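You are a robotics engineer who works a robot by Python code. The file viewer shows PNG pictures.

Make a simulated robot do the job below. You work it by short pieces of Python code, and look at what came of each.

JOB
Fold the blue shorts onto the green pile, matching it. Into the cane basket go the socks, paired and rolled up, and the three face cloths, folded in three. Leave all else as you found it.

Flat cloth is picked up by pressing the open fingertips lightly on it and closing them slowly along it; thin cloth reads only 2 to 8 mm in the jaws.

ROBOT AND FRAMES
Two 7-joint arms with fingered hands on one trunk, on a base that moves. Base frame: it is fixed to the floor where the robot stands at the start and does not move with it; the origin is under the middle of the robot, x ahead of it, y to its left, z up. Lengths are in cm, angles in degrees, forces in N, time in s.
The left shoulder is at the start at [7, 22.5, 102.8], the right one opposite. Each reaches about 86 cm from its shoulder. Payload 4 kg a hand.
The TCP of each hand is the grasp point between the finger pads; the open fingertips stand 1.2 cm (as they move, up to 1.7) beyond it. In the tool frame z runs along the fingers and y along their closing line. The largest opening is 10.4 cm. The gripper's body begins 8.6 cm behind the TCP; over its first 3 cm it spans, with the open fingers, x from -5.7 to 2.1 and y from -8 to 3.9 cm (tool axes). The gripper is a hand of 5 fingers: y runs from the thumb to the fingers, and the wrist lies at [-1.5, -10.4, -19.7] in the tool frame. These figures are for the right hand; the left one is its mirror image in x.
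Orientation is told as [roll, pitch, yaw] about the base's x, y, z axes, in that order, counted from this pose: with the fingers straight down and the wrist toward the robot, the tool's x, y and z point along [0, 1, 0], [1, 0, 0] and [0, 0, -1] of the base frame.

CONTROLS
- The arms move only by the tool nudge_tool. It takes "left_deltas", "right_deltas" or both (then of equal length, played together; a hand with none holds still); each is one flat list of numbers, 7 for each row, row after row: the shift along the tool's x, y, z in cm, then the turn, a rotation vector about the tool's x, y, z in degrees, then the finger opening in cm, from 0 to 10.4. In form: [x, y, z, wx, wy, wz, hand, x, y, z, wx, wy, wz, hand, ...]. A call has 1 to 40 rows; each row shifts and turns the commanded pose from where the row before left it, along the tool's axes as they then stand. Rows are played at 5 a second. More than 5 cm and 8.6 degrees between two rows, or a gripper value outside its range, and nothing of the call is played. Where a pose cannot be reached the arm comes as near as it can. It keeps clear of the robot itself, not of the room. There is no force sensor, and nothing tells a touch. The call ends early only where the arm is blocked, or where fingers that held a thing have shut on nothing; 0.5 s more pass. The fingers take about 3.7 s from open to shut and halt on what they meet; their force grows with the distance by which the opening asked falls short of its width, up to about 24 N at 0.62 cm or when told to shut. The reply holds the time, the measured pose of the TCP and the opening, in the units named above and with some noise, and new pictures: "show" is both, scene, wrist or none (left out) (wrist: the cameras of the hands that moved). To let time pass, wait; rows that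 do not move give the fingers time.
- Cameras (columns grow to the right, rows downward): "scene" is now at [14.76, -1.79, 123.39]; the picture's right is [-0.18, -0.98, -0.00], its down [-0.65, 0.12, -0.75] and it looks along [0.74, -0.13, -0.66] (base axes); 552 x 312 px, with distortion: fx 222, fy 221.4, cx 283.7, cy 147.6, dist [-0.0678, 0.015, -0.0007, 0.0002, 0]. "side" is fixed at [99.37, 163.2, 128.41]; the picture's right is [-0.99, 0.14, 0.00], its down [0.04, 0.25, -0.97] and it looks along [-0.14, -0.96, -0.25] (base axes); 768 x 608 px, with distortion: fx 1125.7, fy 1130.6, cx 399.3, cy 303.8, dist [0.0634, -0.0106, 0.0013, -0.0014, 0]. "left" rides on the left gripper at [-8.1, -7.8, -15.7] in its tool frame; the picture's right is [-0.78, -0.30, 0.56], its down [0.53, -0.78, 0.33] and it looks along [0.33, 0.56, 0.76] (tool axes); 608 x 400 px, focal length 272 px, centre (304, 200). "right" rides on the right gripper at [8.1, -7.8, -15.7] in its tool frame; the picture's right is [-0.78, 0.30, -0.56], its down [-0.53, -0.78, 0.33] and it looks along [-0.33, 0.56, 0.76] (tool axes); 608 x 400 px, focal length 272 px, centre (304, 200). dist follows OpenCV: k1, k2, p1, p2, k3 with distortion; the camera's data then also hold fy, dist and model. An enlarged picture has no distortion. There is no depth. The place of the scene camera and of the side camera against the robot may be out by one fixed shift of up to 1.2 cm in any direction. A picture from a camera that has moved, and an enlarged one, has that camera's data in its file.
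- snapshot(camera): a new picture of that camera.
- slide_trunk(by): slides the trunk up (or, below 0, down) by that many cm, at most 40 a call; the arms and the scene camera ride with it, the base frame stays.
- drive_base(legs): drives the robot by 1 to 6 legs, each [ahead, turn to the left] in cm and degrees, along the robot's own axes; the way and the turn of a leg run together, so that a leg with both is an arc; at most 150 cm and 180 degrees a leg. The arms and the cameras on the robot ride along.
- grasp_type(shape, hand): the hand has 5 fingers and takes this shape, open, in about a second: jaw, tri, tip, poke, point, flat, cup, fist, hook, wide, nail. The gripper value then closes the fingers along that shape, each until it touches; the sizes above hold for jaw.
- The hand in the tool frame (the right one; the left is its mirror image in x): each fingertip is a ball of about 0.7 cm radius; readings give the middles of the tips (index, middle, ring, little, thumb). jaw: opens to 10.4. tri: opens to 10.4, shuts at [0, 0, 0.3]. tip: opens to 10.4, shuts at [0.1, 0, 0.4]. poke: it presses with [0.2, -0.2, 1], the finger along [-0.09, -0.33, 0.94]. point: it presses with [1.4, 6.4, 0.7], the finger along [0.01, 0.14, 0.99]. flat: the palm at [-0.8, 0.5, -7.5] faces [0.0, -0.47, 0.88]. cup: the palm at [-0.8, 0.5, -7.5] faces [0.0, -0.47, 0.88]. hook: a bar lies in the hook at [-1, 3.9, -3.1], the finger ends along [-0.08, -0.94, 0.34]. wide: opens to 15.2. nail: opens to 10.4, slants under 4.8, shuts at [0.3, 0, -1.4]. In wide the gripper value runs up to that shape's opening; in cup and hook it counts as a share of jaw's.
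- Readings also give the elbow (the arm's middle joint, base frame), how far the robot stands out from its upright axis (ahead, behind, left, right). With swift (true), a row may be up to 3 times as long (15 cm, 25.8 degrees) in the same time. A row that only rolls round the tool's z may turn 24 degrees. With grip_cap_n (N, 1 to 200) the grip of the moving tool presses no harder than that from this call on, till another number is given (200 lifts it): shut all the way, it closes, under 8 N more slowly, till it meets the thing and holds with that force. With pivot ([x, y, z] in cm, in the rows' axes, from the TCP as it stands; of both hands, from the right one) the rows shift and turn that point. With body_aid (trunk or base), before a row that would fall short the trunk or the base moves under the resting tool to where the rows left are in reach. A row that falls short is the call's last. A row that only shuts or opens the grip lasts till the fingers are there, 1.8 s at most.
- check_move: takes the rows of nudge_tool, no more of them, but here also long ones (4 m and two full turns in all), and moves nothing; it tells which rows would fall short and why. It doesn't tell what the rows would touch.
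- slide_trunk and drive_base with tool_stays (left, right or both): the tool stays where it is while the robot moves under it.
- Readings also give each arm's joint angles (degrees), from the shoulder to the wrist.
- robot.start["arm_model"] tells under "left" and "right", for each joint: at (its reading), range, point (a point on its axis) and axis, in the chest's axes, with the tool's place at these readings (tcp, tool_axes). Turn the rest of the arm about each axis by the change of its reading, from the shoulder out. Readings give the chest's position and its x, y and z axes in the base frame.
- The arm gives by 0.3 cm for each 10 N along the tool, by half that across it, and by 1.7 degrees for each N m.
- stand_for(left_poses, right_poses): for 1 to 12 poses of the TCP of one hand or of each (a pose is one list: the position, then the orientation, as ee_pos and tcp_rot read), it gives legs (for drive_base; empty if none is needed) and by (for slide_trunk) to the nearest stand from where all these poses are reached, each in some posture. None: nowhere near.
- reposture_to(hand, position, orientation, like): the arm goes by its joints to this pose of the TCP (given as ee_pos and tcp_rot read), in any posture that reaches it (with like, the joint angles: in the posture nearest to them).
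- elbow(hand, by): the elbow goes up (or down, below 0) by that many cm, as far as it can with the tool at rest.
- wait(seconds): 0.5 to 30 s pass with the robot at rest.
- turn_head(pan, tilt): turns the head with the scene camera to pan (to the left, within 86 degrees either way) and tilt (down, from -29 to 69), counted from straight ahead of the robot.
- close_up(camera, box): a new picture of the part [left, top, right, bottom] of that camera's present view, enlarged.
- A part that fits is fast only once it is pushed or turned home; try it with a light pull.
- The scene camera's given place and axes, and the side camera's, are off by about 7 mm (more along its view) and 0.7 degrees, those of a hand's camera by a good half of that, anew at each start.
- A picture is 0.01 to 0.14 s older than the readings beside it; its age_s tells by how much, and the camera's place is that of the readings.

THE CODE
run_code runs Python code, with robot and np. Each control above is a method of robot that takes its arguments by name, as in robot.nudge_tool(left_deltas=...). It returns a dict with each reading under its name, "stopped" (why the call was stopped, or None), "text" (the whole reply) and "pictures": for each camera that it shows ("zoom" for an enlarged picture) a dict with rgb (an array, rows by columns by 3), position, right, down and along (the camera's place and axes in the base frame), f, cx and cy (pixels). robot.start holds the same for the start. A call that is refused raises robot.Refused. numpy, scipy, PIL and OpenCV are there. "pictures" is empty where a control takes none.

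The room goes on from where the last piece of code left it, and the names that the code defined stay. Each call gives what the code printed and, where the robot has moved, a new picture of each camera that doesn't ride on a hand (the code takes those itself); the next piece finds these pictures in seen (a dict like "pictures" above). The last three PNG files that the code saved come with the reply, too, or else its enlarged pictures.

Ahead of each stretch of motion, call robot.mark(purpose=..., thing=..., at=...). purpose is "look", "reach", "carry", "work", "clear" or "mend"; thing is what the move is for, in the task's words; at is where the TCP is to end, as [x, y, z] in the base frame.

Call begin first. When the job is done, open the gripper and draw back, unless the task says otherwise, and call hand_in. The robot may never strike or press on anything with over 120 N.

Request:
begin()

```text
The code runs in /workdir/runs/start0.
time_s: 0.0
left_ee_pos: [59.5, 13.67, 96.03]
left_tcp_rot: [0.0, 0.1, 0.0]
left_grip_width: 10.36
left_shape: jaw
left_fingertips: [[-0.57, 5.76, 0.27], [1.09, 5.91, 0.42], [2.8, 6.01, -0.03], [4.31, 5.74, -1.92], [0.04, -5.85, 0.24]]
left_joint angles: [85.2, 33.3, -60.1, 99.0, 56.9, -98.1, 54.1]
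left_elbow: [35.5, 39.2, 101.4]
right_ee_pos: [43.73, -42.55, 93.71]
right_tcp_rot: [0.1, 0.0, 0.0]
right_grip_width: 10.36
right_shape: jaw
right_fingertips: [[0.65, 5.77, 0.25], [-1.1, 5.92, 0.43], [-2.8, 5.92, 0.0], [-4.29, 5.6, -1.92], [0.01, -5.91, 0.15]]
right_joint angles: [19.2, 120.1, -18.8, 119.8, 101.7, -44.0, 24.6]
right_elbow: [3.5, -51.4, 118.6]
trunk travel left (down, up): [-52.3, 41.7]
robot x, y, heading: [0.06, -0.05, -0.1]
stands out: [67.0, 27.0, 47.0, 59.0]
chest position: [0.02, -0.01, 102.82]
chest axes: [[1.0, 0.0, -0.0001], [0.0, 1.0, 0.0001], [0.0001, -0.0001, 1.0]]
head pan, tilt: [-10.3, 41.5]
at 0 s; pictures: scene, side
```

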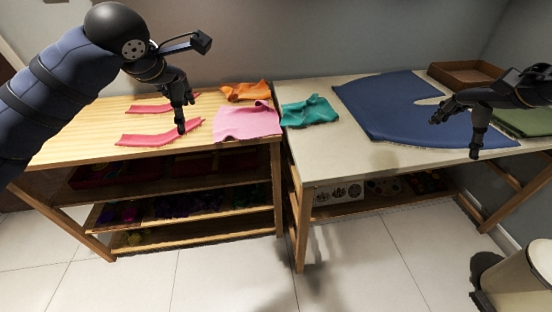

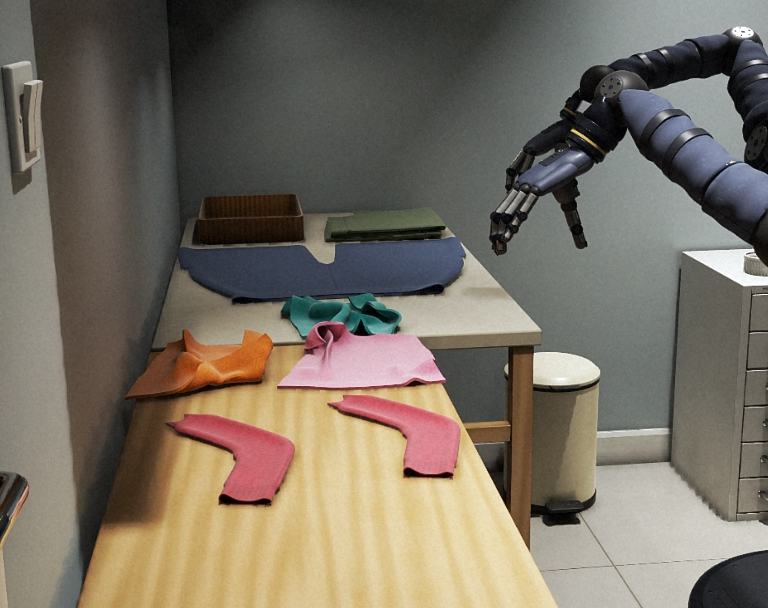

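```python
from PIL import Image
import json
print(robot.start.keys())
for k,v in robot.start['pictures'].items():
    print(k,{a:(b if a!='rgb' else b.shape) for a,b in v.items()})
print(robot.start['arm_model'])
def save(p,name,scale=1):
    im=Image.fromarray(p['rgb'] if isinstance(p,dict) else p)
    if scale!=1: im=im.resize((int(im.width*scale),int(im.height*scale)),Image.LANCZOS)
    im.save(name)
z1=robot.close_up(camera='scene',box=[90,60,350,200])['pictures']['zoom']
z2=robot.close_up(camera='scene',box=[310,40,552,180])['pictures']['zoom']
z3=robot.close_up(camera='side',box=[150,170,490,370])['pictures']['zoom']
print({a:(b if a!='rgb' else b.shape) for a,b in z1.items()})
save(z1,'a.png');save(z2,'b.png');save(z3,'c.png')
```

```text
dict_keys(['stopped', 'text', 'time_s', 'left_ee_pos', 'left_tcp_rot', 'left_grip_width', 'left_shape', 'left_fingertips', 'left_joint angles', 'left_elbow', 'right_ee_pos', 'right_tcp_rot', 'right_grip_width', 'right_shape', 'right_fingertips', 'right_joint angles', 'right_elbow', 'trunk travel left (down, up)', 'robot x, y, heading', 'stands out', 'chest position', 'chest axes', 'head pan, tilt', 'pictures', 'arm_model'])
scene {'position': array([ 14.76,  -1.79, 123.39]), 'right': array([-1.796e-01, -9.837e-01, -1.000e-04]), 'down': array([-0.6522,  0.1191, -0.7486]), 'along': array([ 0.7365, -0.1344, -0.663 ]), 'f': 222.0, 'cx': 283.7, 'cy': 147.6, 'fy': 221.4, 'dist': array([-0.0678,  0.015 , -0.0007,  0.0002,  0.    ]), 'model': 'radial', 'age_s': 0.026, 'rgb': (312, 552, 3)}
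right {'position': array([ 35.91, -34.46, 109.37]), 'right': array([ 0.2954, -0.7777,  0.555 ]), 'down': array([-0.7779, -0.533 , -0.3329]), 'along': array([ 0.5547, -0.3334, -0.7624]), 'f': 272.0, 'cx': 304.0, 'cy': 200.0, 'age_s': 0.042, 'rgb': (400, 608, 3)}
left {'position': array([ 51.67,   5.59, 111.81]), 'right': array([-0.2979, -0.7759, -0.5562]), 'down': array([-0.7769,  0.5356, -0.331 ]), 'along': array([ 0.5546,  0.3334, -0.7623]), 'f': 272.0, 'cx': 304.0, 'cy': 200.0, 'age_s': 0.047, 'rgb': (400, 608, 3)}
side {'position': array([ 99.37, 163.2 , 128.41]), 'right': array([-0.9896,  0.1436,  0.    ]), 'down': array([ 0.0362,  0.2495, -0.9677]), 'along': array([-0.1389, -0.9577, -0.2521]), 'f': 1125.7, 'cx': 399.3, 'cy': 303.8, 'fy': 1130.6, 'dist': array([ 0.0634, -0.0106,  0.0013, -0.0014,  0.    ]), 'model': 'radial', 'age_s': 0.08, 'rgb': (608, 768, 3)}
{'left': {'at': [85.22, 33.33, -60.1, 99.05, 56.92, -98.14, 54.1], 'range': [[-66.0, 170.0], [-23.0, 147.0], [-147.0, 147.0], [2.0, 144.0], [-164.0, 164.0], [-115.0, 115.0], [-172.0, 172.0]], 'point': [[6.98, 15.51, 0.01], [6.98, 22.51, 0.01], [15.23, 27.95, -0.68], [35.49, 39.19, -1.37], [41.06, 32.1, 3.22], [49.04, 15.2, 12.97], [52.35, 15.2, 8.57]], 'axis': [[0.0, -1.0, 0.0001], [0.0832, 0.0001, 0.9965], [-0.8327, -0.5494, 0.0695], [0.2008, -0.4166, -0.8866], [-0.3788, 0.8017, -0.4624], [-0.6474, -0.5866, -0.4866], [-0.601, 0.0003, 0.7992]], 'slides': [False, False, False, False, False, False, False], 'tcp': [59.47, 13.69, -6.77], 'tool_axes': [[0.0001, 1.0, -0.0004], [1.0, -0.0001, -0.001], [-0.001, -0.0004, -1.0]]}, 'right': {'at': [19.23, 120.13, -18.81, 119.76, 101.69, -44.04, 24.56], 'range': [[-66.0, 170.0], [-23.0, 147.0], [-147.0, 147.0], [2.0, 144.0], [-164.0, 164.0], [-115.0, 115.0], [-172.0, 172.0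]], 'point': [[6.98, -15.49, 0.01], [6.98, -22.49, 0.01], [5.35, -31.05, 4.7], [3.5, -51.35, 15.75], [13.49, -50.15, 14.71], [33.26, -44.06, 10.64], [36.57, -44.06, 6.24]], 'axis': [[0.0, -1.0, 0.0001], [-0.9442, 0.0, -0.3295], [-0.1654, -0.8648, 0.4741], [0.0346, 0.4753, 0.8792], [0.9377, 0.2888, -0.1931], [0.3314, -0.9101, 0.2485], [0.6018, 0.0011, -0.7986]], 'slides': [False, False, False, False, False, False, False], 'tcp': [43.7, -42.53, -9.08], 'tool_axes': [[0.0006, 1.0, 0.0018], [1.0, -0.0006, 0.0], [0.0, 0.0018, -1.0]]}}
{'position': array([ 14.76,  -1.79, 123.39]), 'right': array([-1.796e-01, -9.837e-01, -1.000e-04]), 'down': array([-0.6522,  0.1191, -0.7486]), 'along': array([ 0.7365, -0.1344, -0.663 ]), 'f': 450.3, 'cx': 415.3, 'cy': 194.9, 'age_s': 0.026, 'rgb': (315, 552, 3)}
at 0 s; pictures: a.png, b.png, c.png
```

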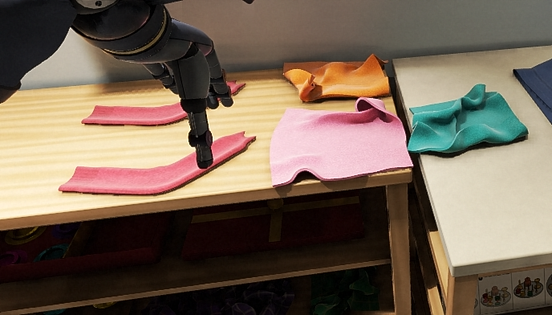

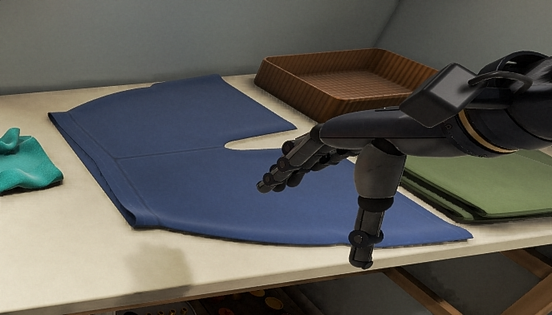

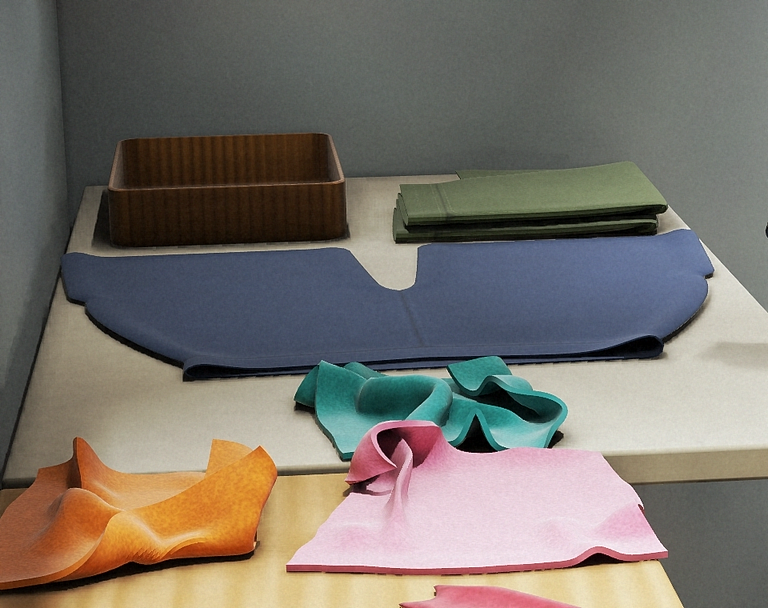

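```python
L=robot.snapshot(camera='left')['pictures']['left']
R=robot.snapshot(camera='right')['pictures']['right']
save(L,'a.png',1.6);save(R,'b.png',1.6)
z=robot.close_up(camera='side',box=[310,190,460,260])['pictures']['zoom']
save(z,'c.png',1.3)
```

```text
at 0 s; pictures: a.png, b.png, c.png
```

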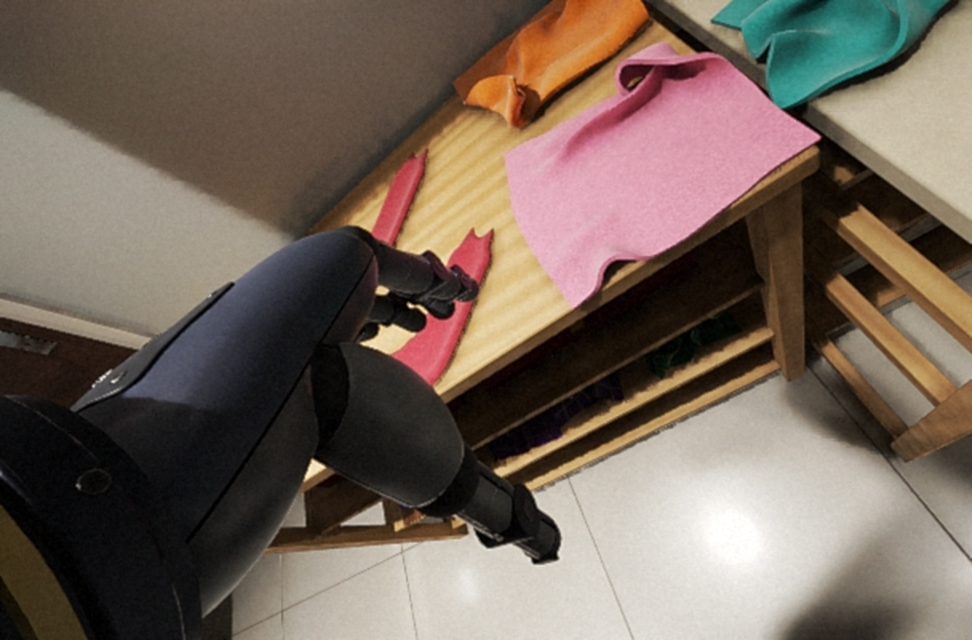

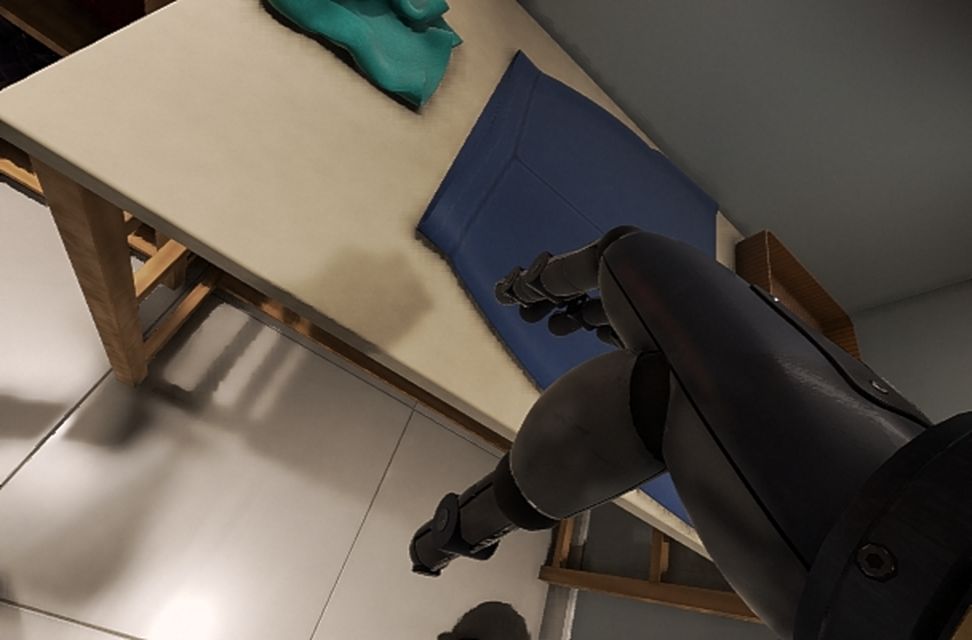

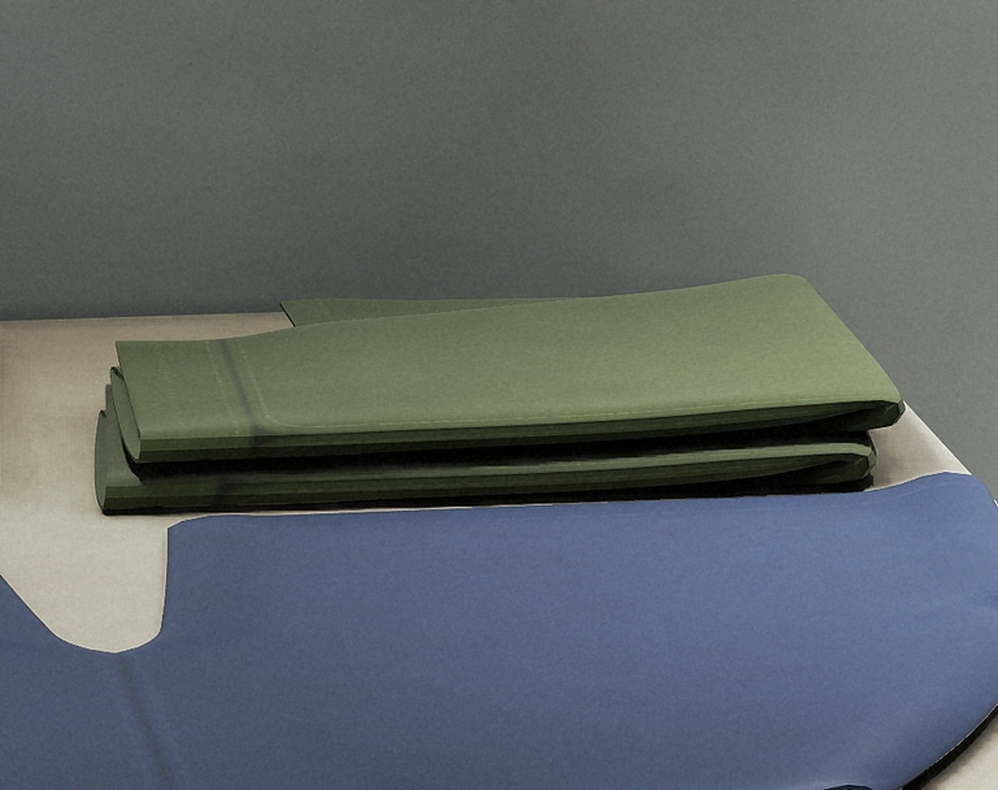

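```python
import cv2
from scipy.spatial.transform import Rotation as Rot
def ray(p,u,v):
    f=p['f'];fy=p.get('fy',f)
    if p.get('dist') is not None:
        K=np.array([[f,0,p['cx']],[0,fy,p['cy']],[0,0,1.]])
        x,y=cv2.undistortPointsIter(np.array([[[u,v]]],float),K,np.array(p['dist']),None,None,(3,50,1e-9))[0,0]
    else: x=(u-p['cx'])/f;y=(v-p['cy'])/fy
    d=np.array(p['along'])+x*np.array(p['right'])+y*np.array(p['down'])
    return np.array(p['position'],float),d/np.linalg.norm(d)
def hit(p,u,v,z):
    o,d=ray(p,u,v);return o+d*(z-o[2])/d[2]
def tri(*obs):
    A=np.zeros((3,3));b=np.zeros(3);rs=[]
    for p,u,v in obs:
        o,d=ray(p,u,v);M=np.eye(3)-np.outer(d,d);A+=M;b+=M@o;rs.append((o,M))
    X=np.linalg.solve(A,b)
    return X.round(2),[round(float(np.linalg.norm(M@(X-o))),2) for o,M in rs]
def proj(p,X):
    X=np.asarray(X,float)-p['position']
    z=X@p['along'];x=X@p['right']/z;y=X@p['down']/z
    if p.get('dist') is not None:
        k1,k2,p1,p2,k3=p['dist'];r2=x*x+y*y;g=1+k1*r2+k2*r2**2+k3*r2**3
        x,y=x*g+2*p1*x*y+p2*(r2+2*x*x),y*g+p1*(r2+2*y*y)+2*p2*x*y
    u=p['f']*x+p['cx'];v=p.get('fy',p['f'])*y+p['cy']
    u=np.where(z>0,u,-1e4)
    return np.stack([u,v],-1)
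def ortho(p,x0,x1,y0,y1,z,s=12,name=None,grid=5,pts=None):
    xs=np.arange(x1,x0,-1/s);ys=np.arange(y1,y0,-1/s)
    X,Y=np.meshgrid(xs,ys,indexing='ij')
    uv=proj(p,np.stack([X,Y,np.full_like(X,z)],-1)).astype(np.float32)
    im=cv2.remap(p['rgb'],uv[...,0],uv[...,1],cv2.INTER_CUBIC)
    im=np.ascontiguousarray(im)
    if grid:
        ov=im.copy()
        for x in range(int(np.ceil(x0/grid))*grid,int(x1)+1,grid):
            r=int(round((x1-x)*s));cv2.line(ov,(0,r),(im.shape[1],r),(255,255,255),1)
        for y in range(int(np.ceil(y0/grid))*grid,int(y1)+1,grid):
            c=int(round((y1-y)*s));cv2.line(ov,(c,0),(c,im.shape[0]),(255,255,255),1)
        im=cv2.addWeighted(im,.75,ov,.25,0)
        for x in range(int(np.ceil(x0/grid))*grid,int(x1)+1,grid):
            r=int(round((x1-x)*s));cv2.putText(im,str(x),(2,r-2),0,.4,(255,255,0),1,cv2.LINE_AA)
        for y in range(int(np.ceil(y0/grid))*grid,int(y1)+1,grid):
            c=int(round((y1-y)*s));cv2.putText(im,str(y),(c+2,12),0,.4,(255,255,0),1,cv2.LINE_AA)
    if pts is not None:
        for q in pts: cv2.circle(im,(int((y1-q[1])*s),int((x1-q[0])*s)),3,(255,0,0),-1)
    if name: Image.fromarray(im).save(name)
    return im
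S0=robot.start['pictures']['scene'];D0=robot.start['pictures']['side']
L0,R0=L,R
k=1/1.6
print('pink near-left corner',tri((L,573*k,307*k),(z1,273,187),(z3,667,556)))
print('pink far-left corner',tri((L,505*k,156*k),(z1,287,109),(z3,287,570)))
print('pink near-right',tri((L,820*k,138*k),(z1,413,166)))
print('shorts waist near',tri((R,417*k,231*k),(z2,134,229),(z3,662,357)))
print('shorts waist far',tri((R,521*k,50*k),(z2,49,113),(z3,184,380)))
print('table corner',tri((S0,302,182),(D0,541,333)))
print('crotch',tri((z2,225,145),(z3,400,290)))
print('hem near outer',tri((z2,472,237),(z3,693,231)))
print('hem far outer',tri((z2,219,74),(z3,65,254)))
print('sock cuff',tri((z1,59,190),(D0,453,476)))
```

```text
pink near-left corner (array([71.54, 11.46, 77.28]), [0.94, 0.93, 1.05])
pink far-left corner (array([95.1 , 10.02, 77.05]), [0.76, 1.03, 0.76])
pink near-right (array([ 74.45, -11.78,  75.75]), [0.68, 0.68])
shorts waist near (array([ 62.25, -38.69,  77.83]), [0.45, 0.79, 0.98])
shorts waist far (array([101.29, -38.9 ,  77.58]), [0.51, 1.2, 1.2])
table corner (array([ 50.6 , -13.02,  76.84]), [1.01, 1.01])
crotch (array([ 81.54, -67.53,  77.9 ]), [1.07, 1.07])
hem near outer (array([ 50.38, -85.46,  78.79]), [0.83, 0.83])
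hem far outer (array([112.77, -87.32,  78.11]), [0.99, 0.99])
sock cuff (array([76.43, 43.75, 76.83]), [0.87, 0.87])
at 0 s; pictures: none, as the robot has not moved
```

```python
ortho(S0,40,125,-130,60,77,s=6,name='a.png',grid=10)
ortho(D0,40,125,-130,60,77,s=6,name='b.png',grid=10)
zz=robot.close_up(camera='side',box=[115,285,295,420])['pictures']['zoom']
zz2=robot.close_up(camera='side',box=[270,280,450,415])['pictures']['zoom']
Image.fromarray(np.vstack([zz['rgb'],zz2['rgb']])).save('c.png')
```

```text
at 0 s; pictures: a.png, b.png, c.png
```

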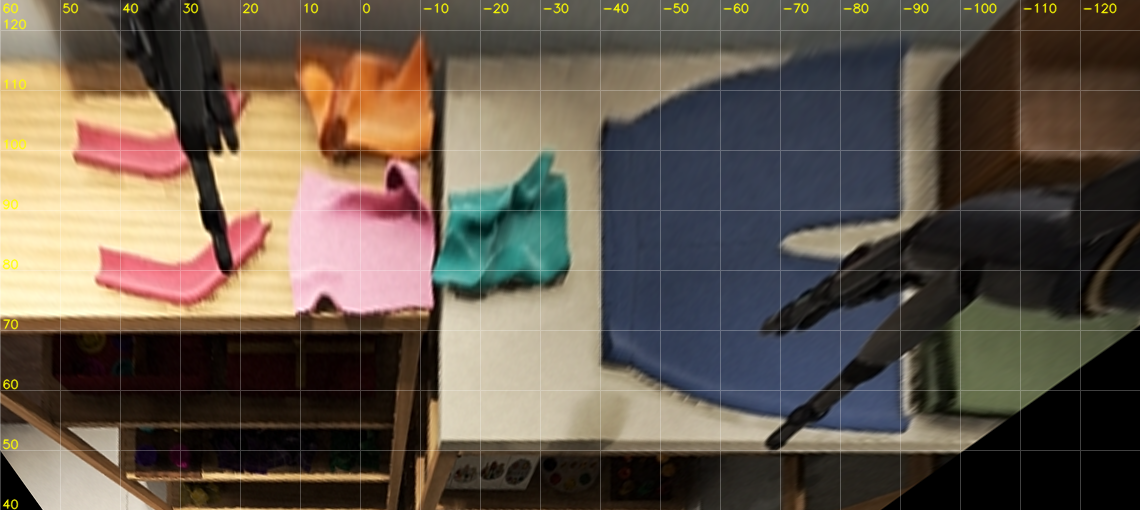

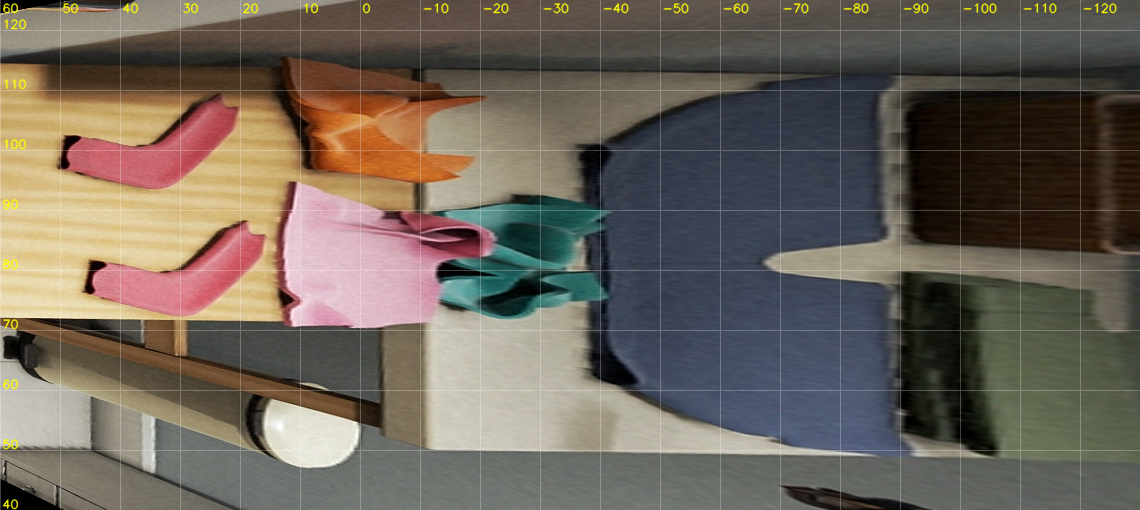

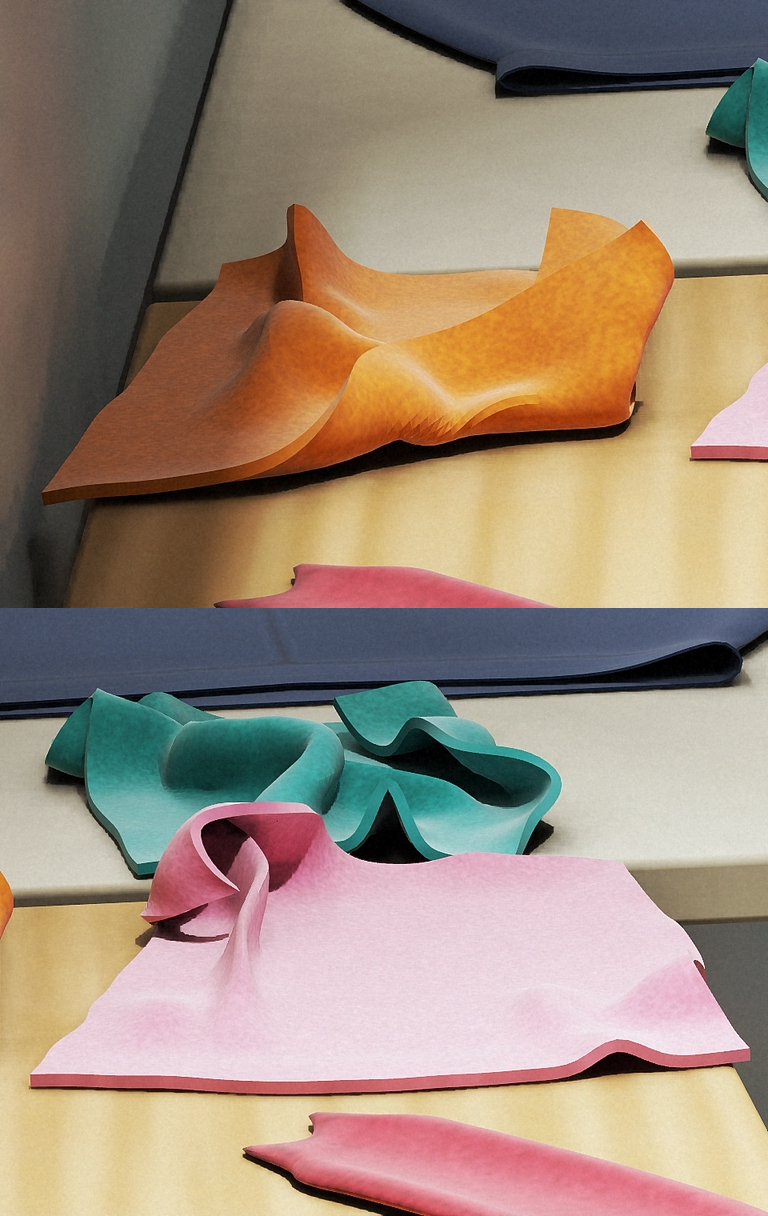

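```python
print('bin base',hit(D0,560,515,0),hit(D0,596,500,0),hit(S0,475,300,0))
print('cabinet',hit(D0,672,465,0),hit(D0,735,520,0),hit(D0,768,518,0))
print('wall',hit(D0,630,460,0))
print('table leg',hit(S0,300,273,0),hit(S0,484,232,0))
robot.mark(purpose='look',thing='green pile and the floor beside it')
r=robot.turn_head(pan=-58,tilt=45)
S1=r['pictures']['scene'];save(S1,'a.png',2)
```

```text
bin base [  18.24890003 -101.49600731    0.        ] [   5.97038587 -109.21099653    0.        ] [ 23.84052234 -98.60710124   0.        ]
cabinet [ -23.48689112 -129.56308295    0.        ] [-25.95084873 -92.60303937   0.        ] [-34.96117304 -92.63875224   0.        ]
wall [ -12.65552731 -134.80484453    0.        ]
table leg [ 53.58148732 -17.4474847    0.        ] [  53.22203804 -132.85079348    0.        ]
at 2 s; pictures: scene, side, a.png
```

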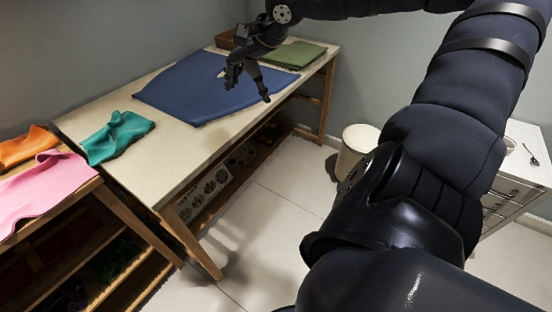

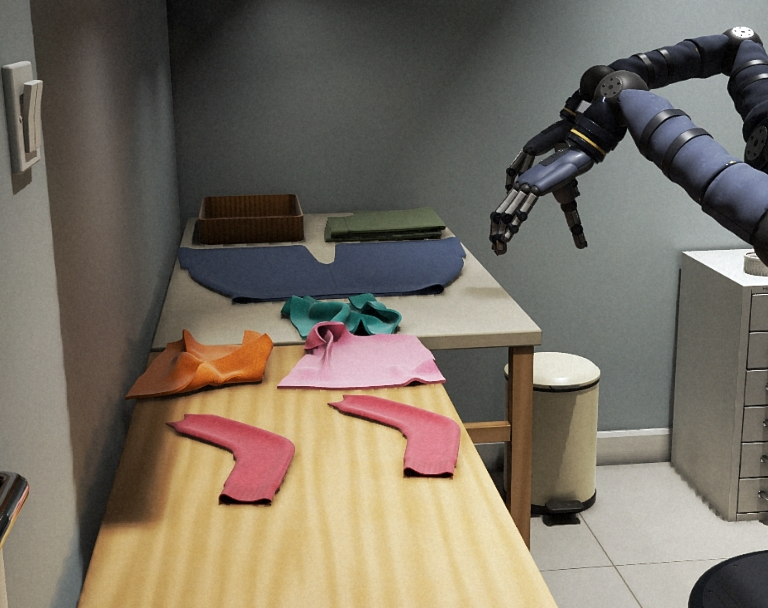

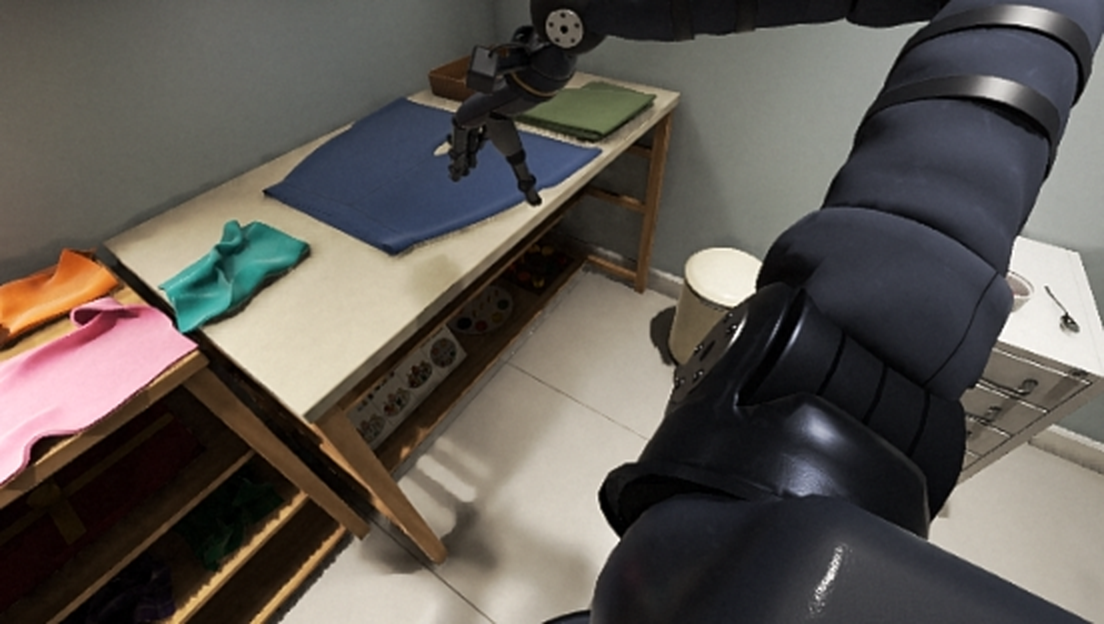

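```python
zp=robot.close_up(camera='scene',box=[250,28,345,82])['pictures']['zoom']
save(zp,'a.png',1.8)
ortho(S1,45,120,-140,-5,77,s=8,name='b.png',grid=5)
zb=robot.close_up(camera='side',box=[170,180,480,320])['pictures']['zoom']
save(zb,'c.png',1.5)
print(hit(S1,337,183,0),hit(S1,360,133,38))
```

```text
[  26.49241116 -102.46269401    0.        ] [  23.68846941 -113.75799078   38.        ]
at 2 s; pictures: a.png, b.png, c.png
```

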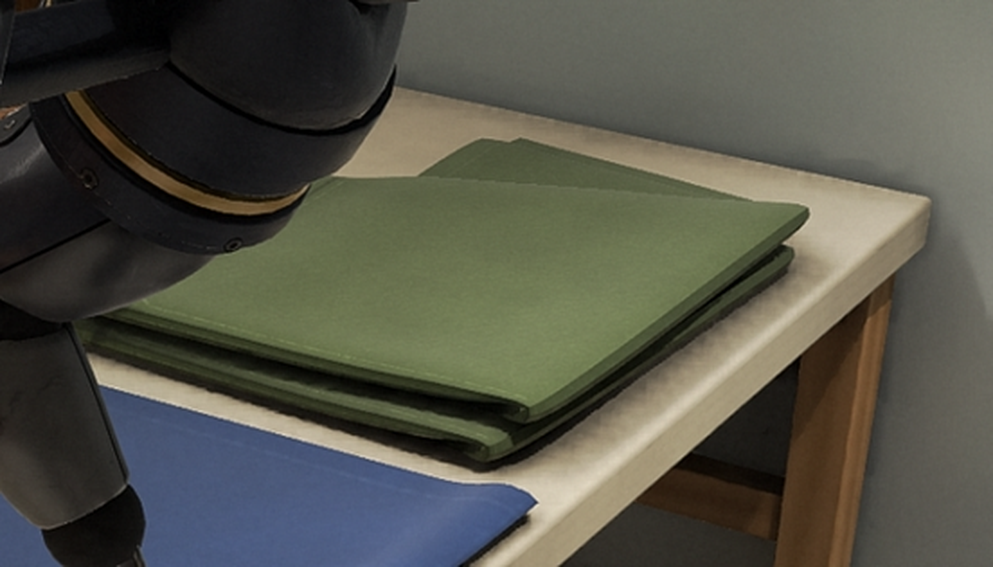

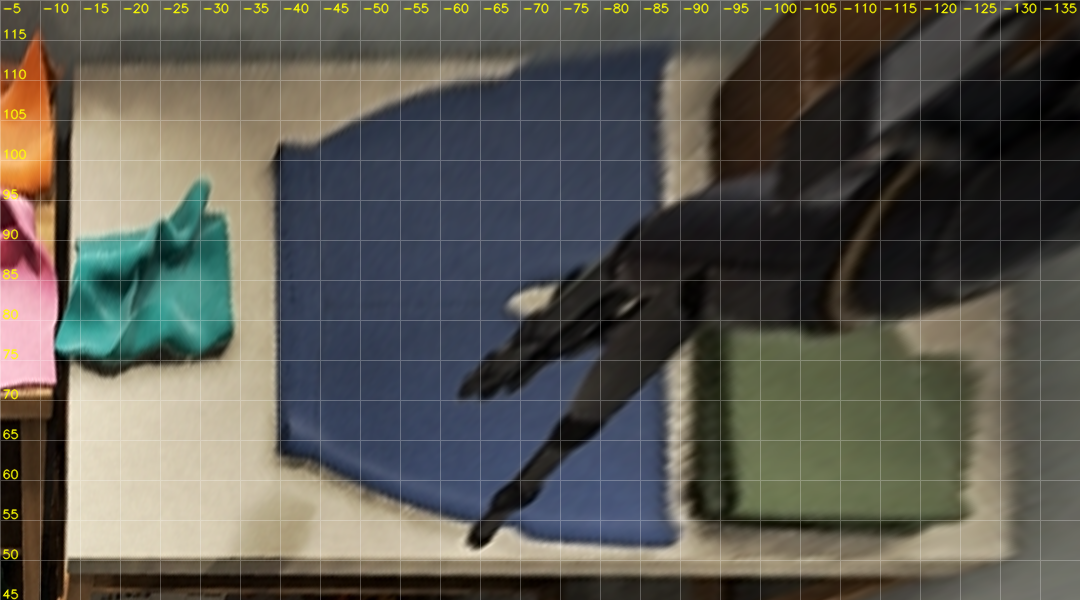

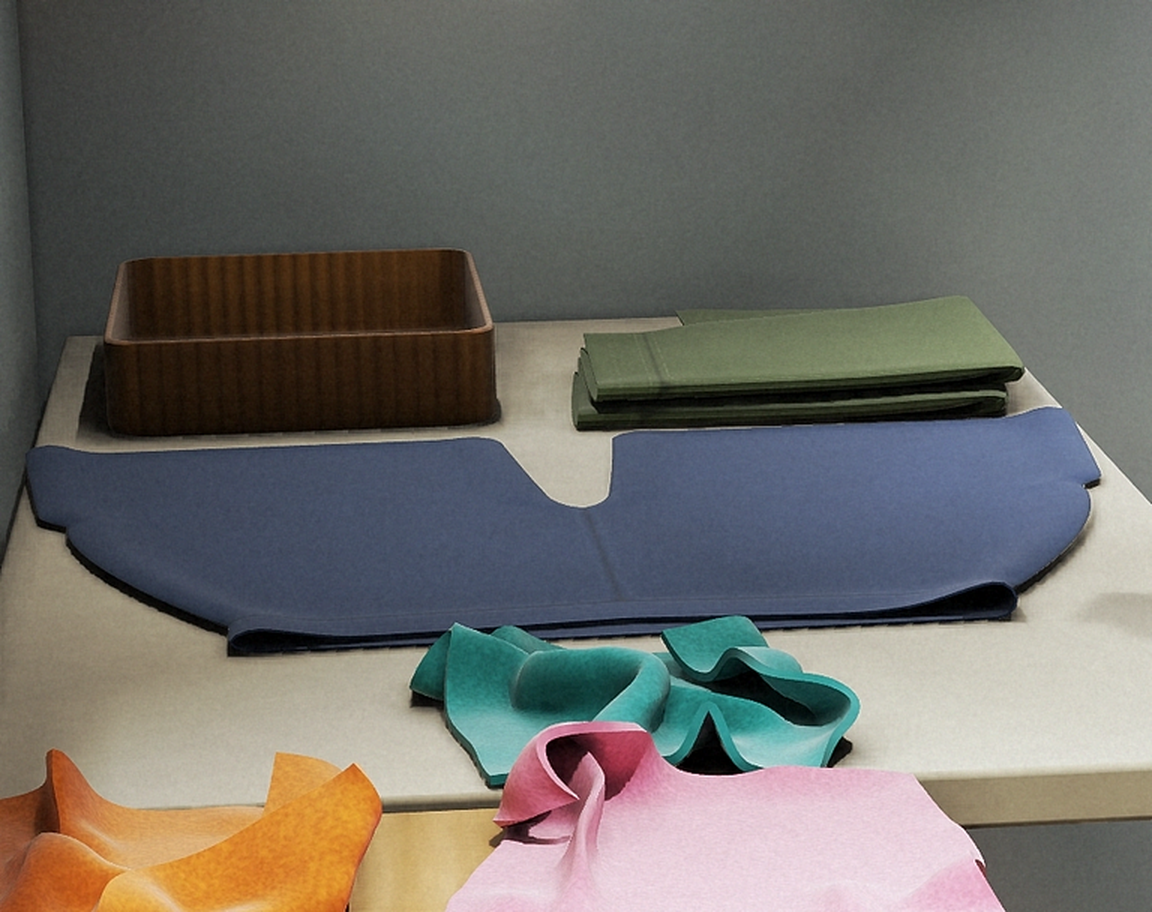

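```python
def hitp(p,u,v,ax,val):
    o,d=ray(p,u,v);return (o+d*(val-o[ax])/d[ax]).round(1)
print('leg foot',hit(S1,320,146,0),hit(S1,220,281,0))
print('stretcher at leg',hitp(S1,318,139,1,-127),'shelf corner',hitp(S1,293,129,1,-127))
zs=robot.close_up(camera='scene',box=[140,40,380,290])['pictures']['zoom'];save(zs,'a.png',2)
AM=robot.start['arm_model']
def fk(h,q,full=False):
    m=AM[h];R=np.eye(3);t=np.zeros(3);pts=[]
    for i in range(7):
        a=np.array(m['axis'][i]);a=a/np.linalg.norm(a);p=np.array(m['point'][i])
        pts.append(R@p+t)
        Ri=Rot.from_rotvec(a*np.radians(q[i]-m['at'][i])).as_matrix()
        t=t+R@(p-Ri@p);R=R@Ri
    P=R@np.array(m['tcp'])+t;T=R@np.array(m['tool_axes']).T
    return (P,T,pts) if full else (P,T)
for h in ['left','right']:
    P,T,pts=fk(h,AM[h]['at'],True)
    print(h,[round(np.linalg.norm(pts[i+1]-pts[i]),1) for i in range(6)],np.linalg.norm(pts[3]-pts[1]),np.linalg.norm(pts[5]-pts[3]),T.T@(pts[5]-P))
    q=np.array(AM[h]['at']);q[3]=2;P,T,pts=fk(h,q,True);print(np.linalg.norm(pts[5]-pts[1]))
print(robot.stand_for(left_poses=[[98,-42,78,0,0,0],[64,-42,80,0,0,0]],right_poses=[[108,-84,78,0,0,0],[55,-84,80,0,0,0]])['text'])
```

```text
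leg foot [  51.80588835 -128.84854038    0.        ] [ 52.1154232  -15.59549613   0.        ]
stretcher at leg [  53.6 -127.     8.1] shelf corner [  75.7 -127.     8.1]
left [np.float64(7.0), np.float64(9.9), np.float64(23.2), np.float64(10.1), np.float64(21.1), np.float64(5.5)] 33.05974742795232 31.060556981483764 [  1.501061 -10.449891 -19.730174]
64.05504177861305
right [np.float64(7.0), np.float64(9.9), np.float64(23.2), np.float64(10.1), np.float64(21.1), np.float64(5.5)] 33.05688430569342 31.06306166494217 [ -1.500768 -10.439082 -19.722754]
64.0546671238861
legs: [[0.0, -49.4], [69.15, 0.0], [0.0, 64.4]]
by: 20.0
at 2 s; pictures: scene, side, a.png
```

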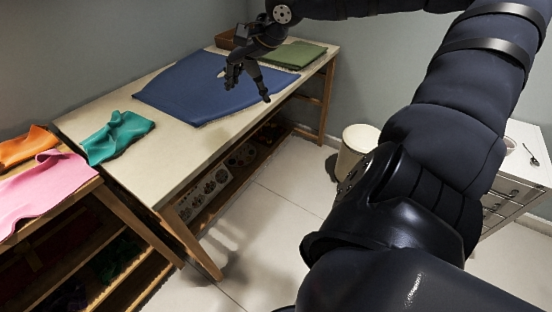

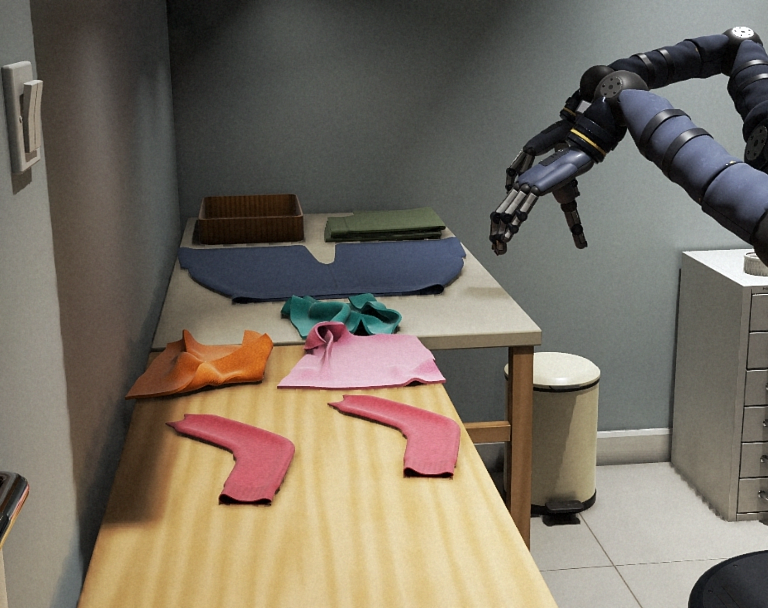

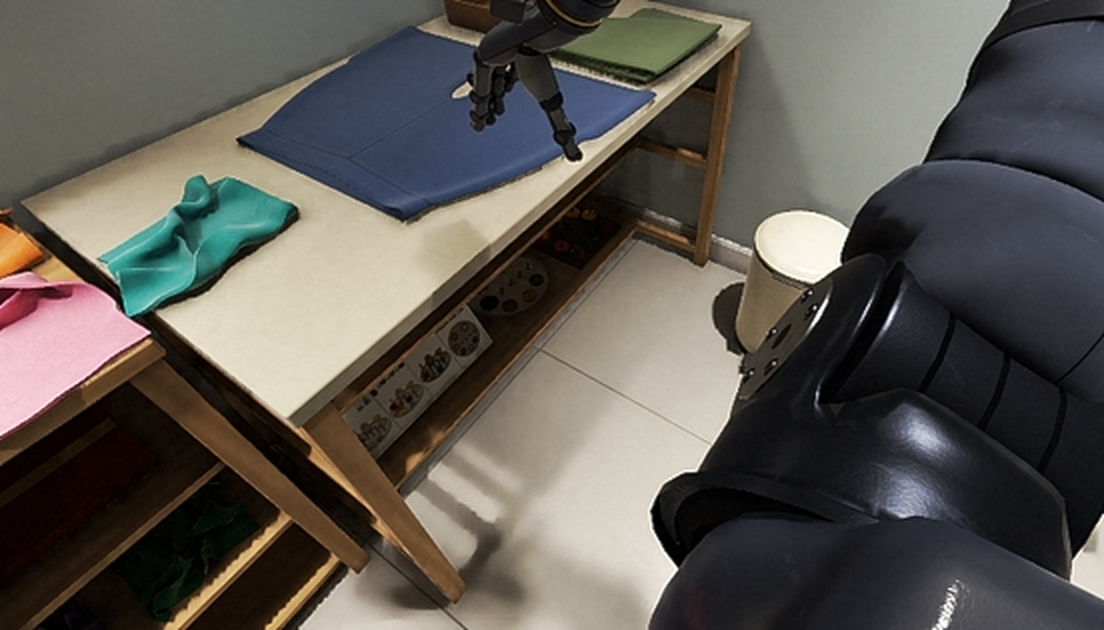

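```python
from scipy.optimize import least_squares
ST={}
def upd(r):
    ST.update({k:v for k,v in r.items() if k not in('pictures',)})
    if r.get('stopped'): print('STOPPED',r['stopped'])
    return r
upd(r)
def simlegs(p,legs):
    x,y,h=p;h=np.radians(h)
    for a,t in legs:
        t=np.radians(t)
        if abs(t)<1e-6: x+=a*np.cos(h);y+=a*np.sin(h)
        else:
            rr=a/t;x+=rr*(np.sin(h+t)-np.sin(h));y-=rr*(np.cos(h+t)-np.cos(h));h+=t
    return np.array([x,y,np.degrees(h)])
p0=np.array(ST['robot x, y, heading']);goal=np.array([25,-63,8.])
mk=lambda v:[[0,v[0]],[v[1],0],[10,v[2]]]
sol=least_squares(lambda v:simlegs(p0,mk(v))-goal,[-70,55,78]);legs=np.round(mk(sol.x),1).tolist();print(legs)
robot.mark(purpose='reach',thing='blue shorts',at=[74,-99,94])
r=upd(robot.drive_base(legs=legs));print(r['text'])
r=upd(robot.turn_head(pan=-12,tilt=42))
S2=r['pictures']['scene'];save(S2,'a.png',2)
```

```text
[[0.0, -73.4], [60.5, 0.0], [10.0, 81.5]]
time_s: 11.6
left_ee_pos: [82.68, -36.47, 96.06]
left_tcp_rot: [0.0, 0.1, 10.6]
left_grip_width: 10.36
left_shape: jaw
left_fingertips: [[-0.57, 5.76, 0.27], [1.09, 5.91, 0.42], [2.8, 6.01, -0.03], [4.31, 5.74, -1.92], [0.04, -5.85, 0.24]]
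left_joint angles: [85.2, 33.3, -60.0, 99.0, 56.9, -98.2, 54.1]
left_elbow: [54.5, -15.8, 101.4]
right_ee_pos: [77.54, -94.63, 93.74]
right_tcp_rot: [0.1, 0.0, 10.6]
right_grip_width: 10.36
right_shape: jaw
right_fingertips: [[0.65, 5.77, 0.25], [-1.1, 5.92, 0.43], [-2.8, 5.92, 0.0], [-4.29, 5.6, -1.92], [0.01, -5.91, 0.15]]
right_joint angles: [19.3, 120.0, -18.7, 119.7, 101.7, -44.3, 24.5]
right_elbow: [39.7, -110.7, 118.5]
trunk travel left (down, up): [-52.3, 41.7]
robot x, y, heading: [26.69, -60.68, 10.8]
stands out: [67.0, 27.0, 47.0, 59.0]
chest position: [26.73, -60.85, 102.82]
chest axes: [[0.9829, 0.184, 0.0002], [-0.184, 0.9829, 0.0004], [-0.0001, -0.0004, 1.0]]
head pan, tilt: [-58.0, 45.0]
at 13 s; pictures: scene, side, a.png
```

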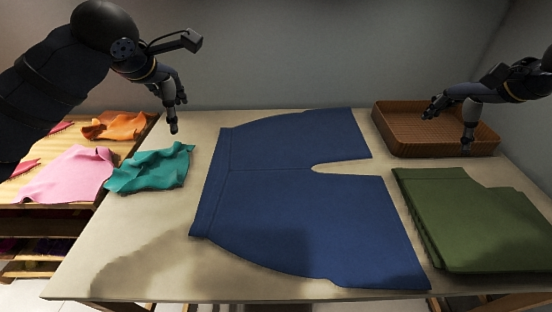

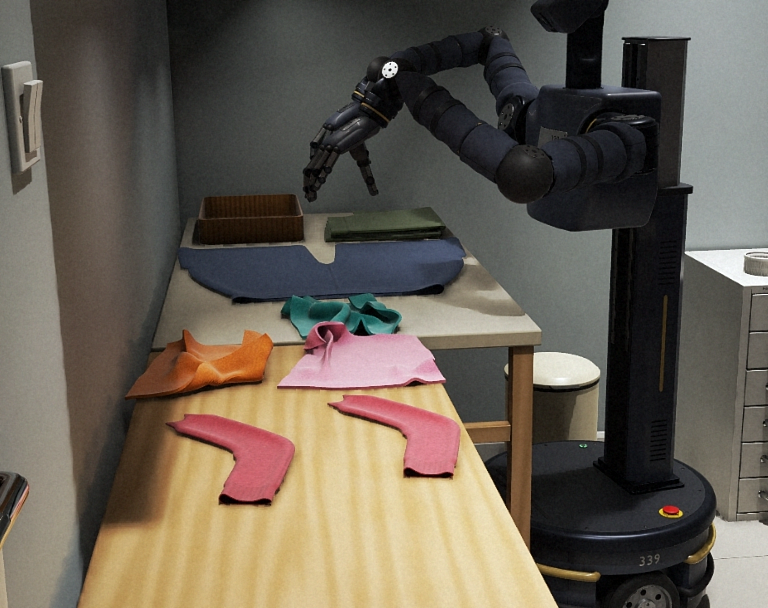

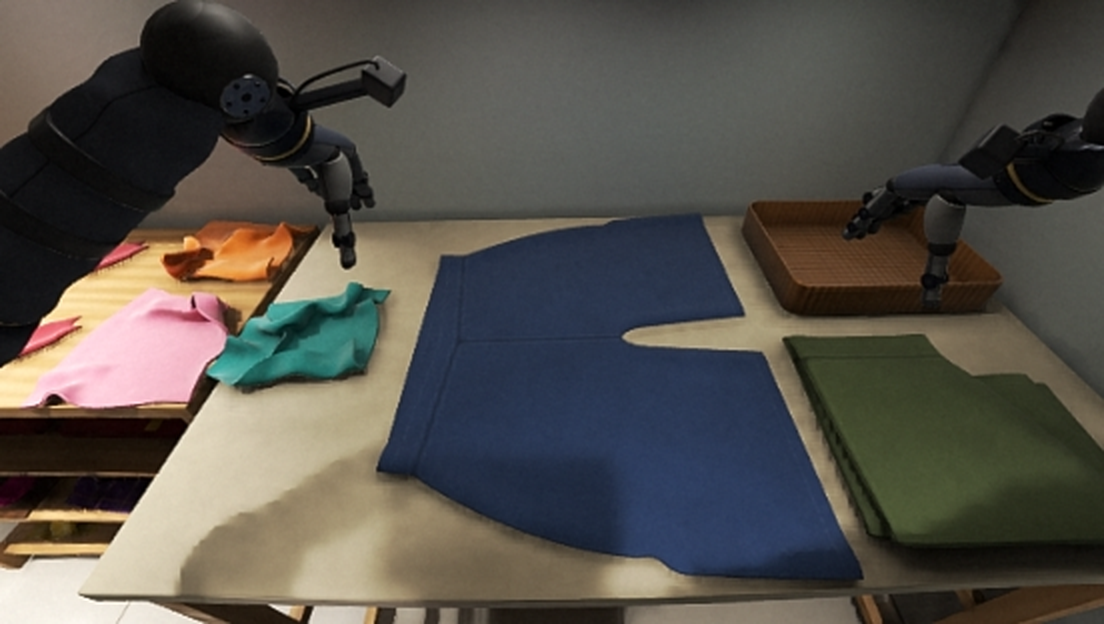

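```python
L2=robot.snapshot(camera='left')['pictures']['left']
R2=robot.snapshot(camera='right')['pictures']['right']
save(L2,'a.png',2);save(R2,'b.png',2)
ortho(S2,45,120,-135,-5,77,s=8,name='c.png',grid=5)
print(S2['position'])
```

```text
[ 41.52 -60.14 123.3 ]
at 13 s; pictures: a.png, b.png, c.png
```

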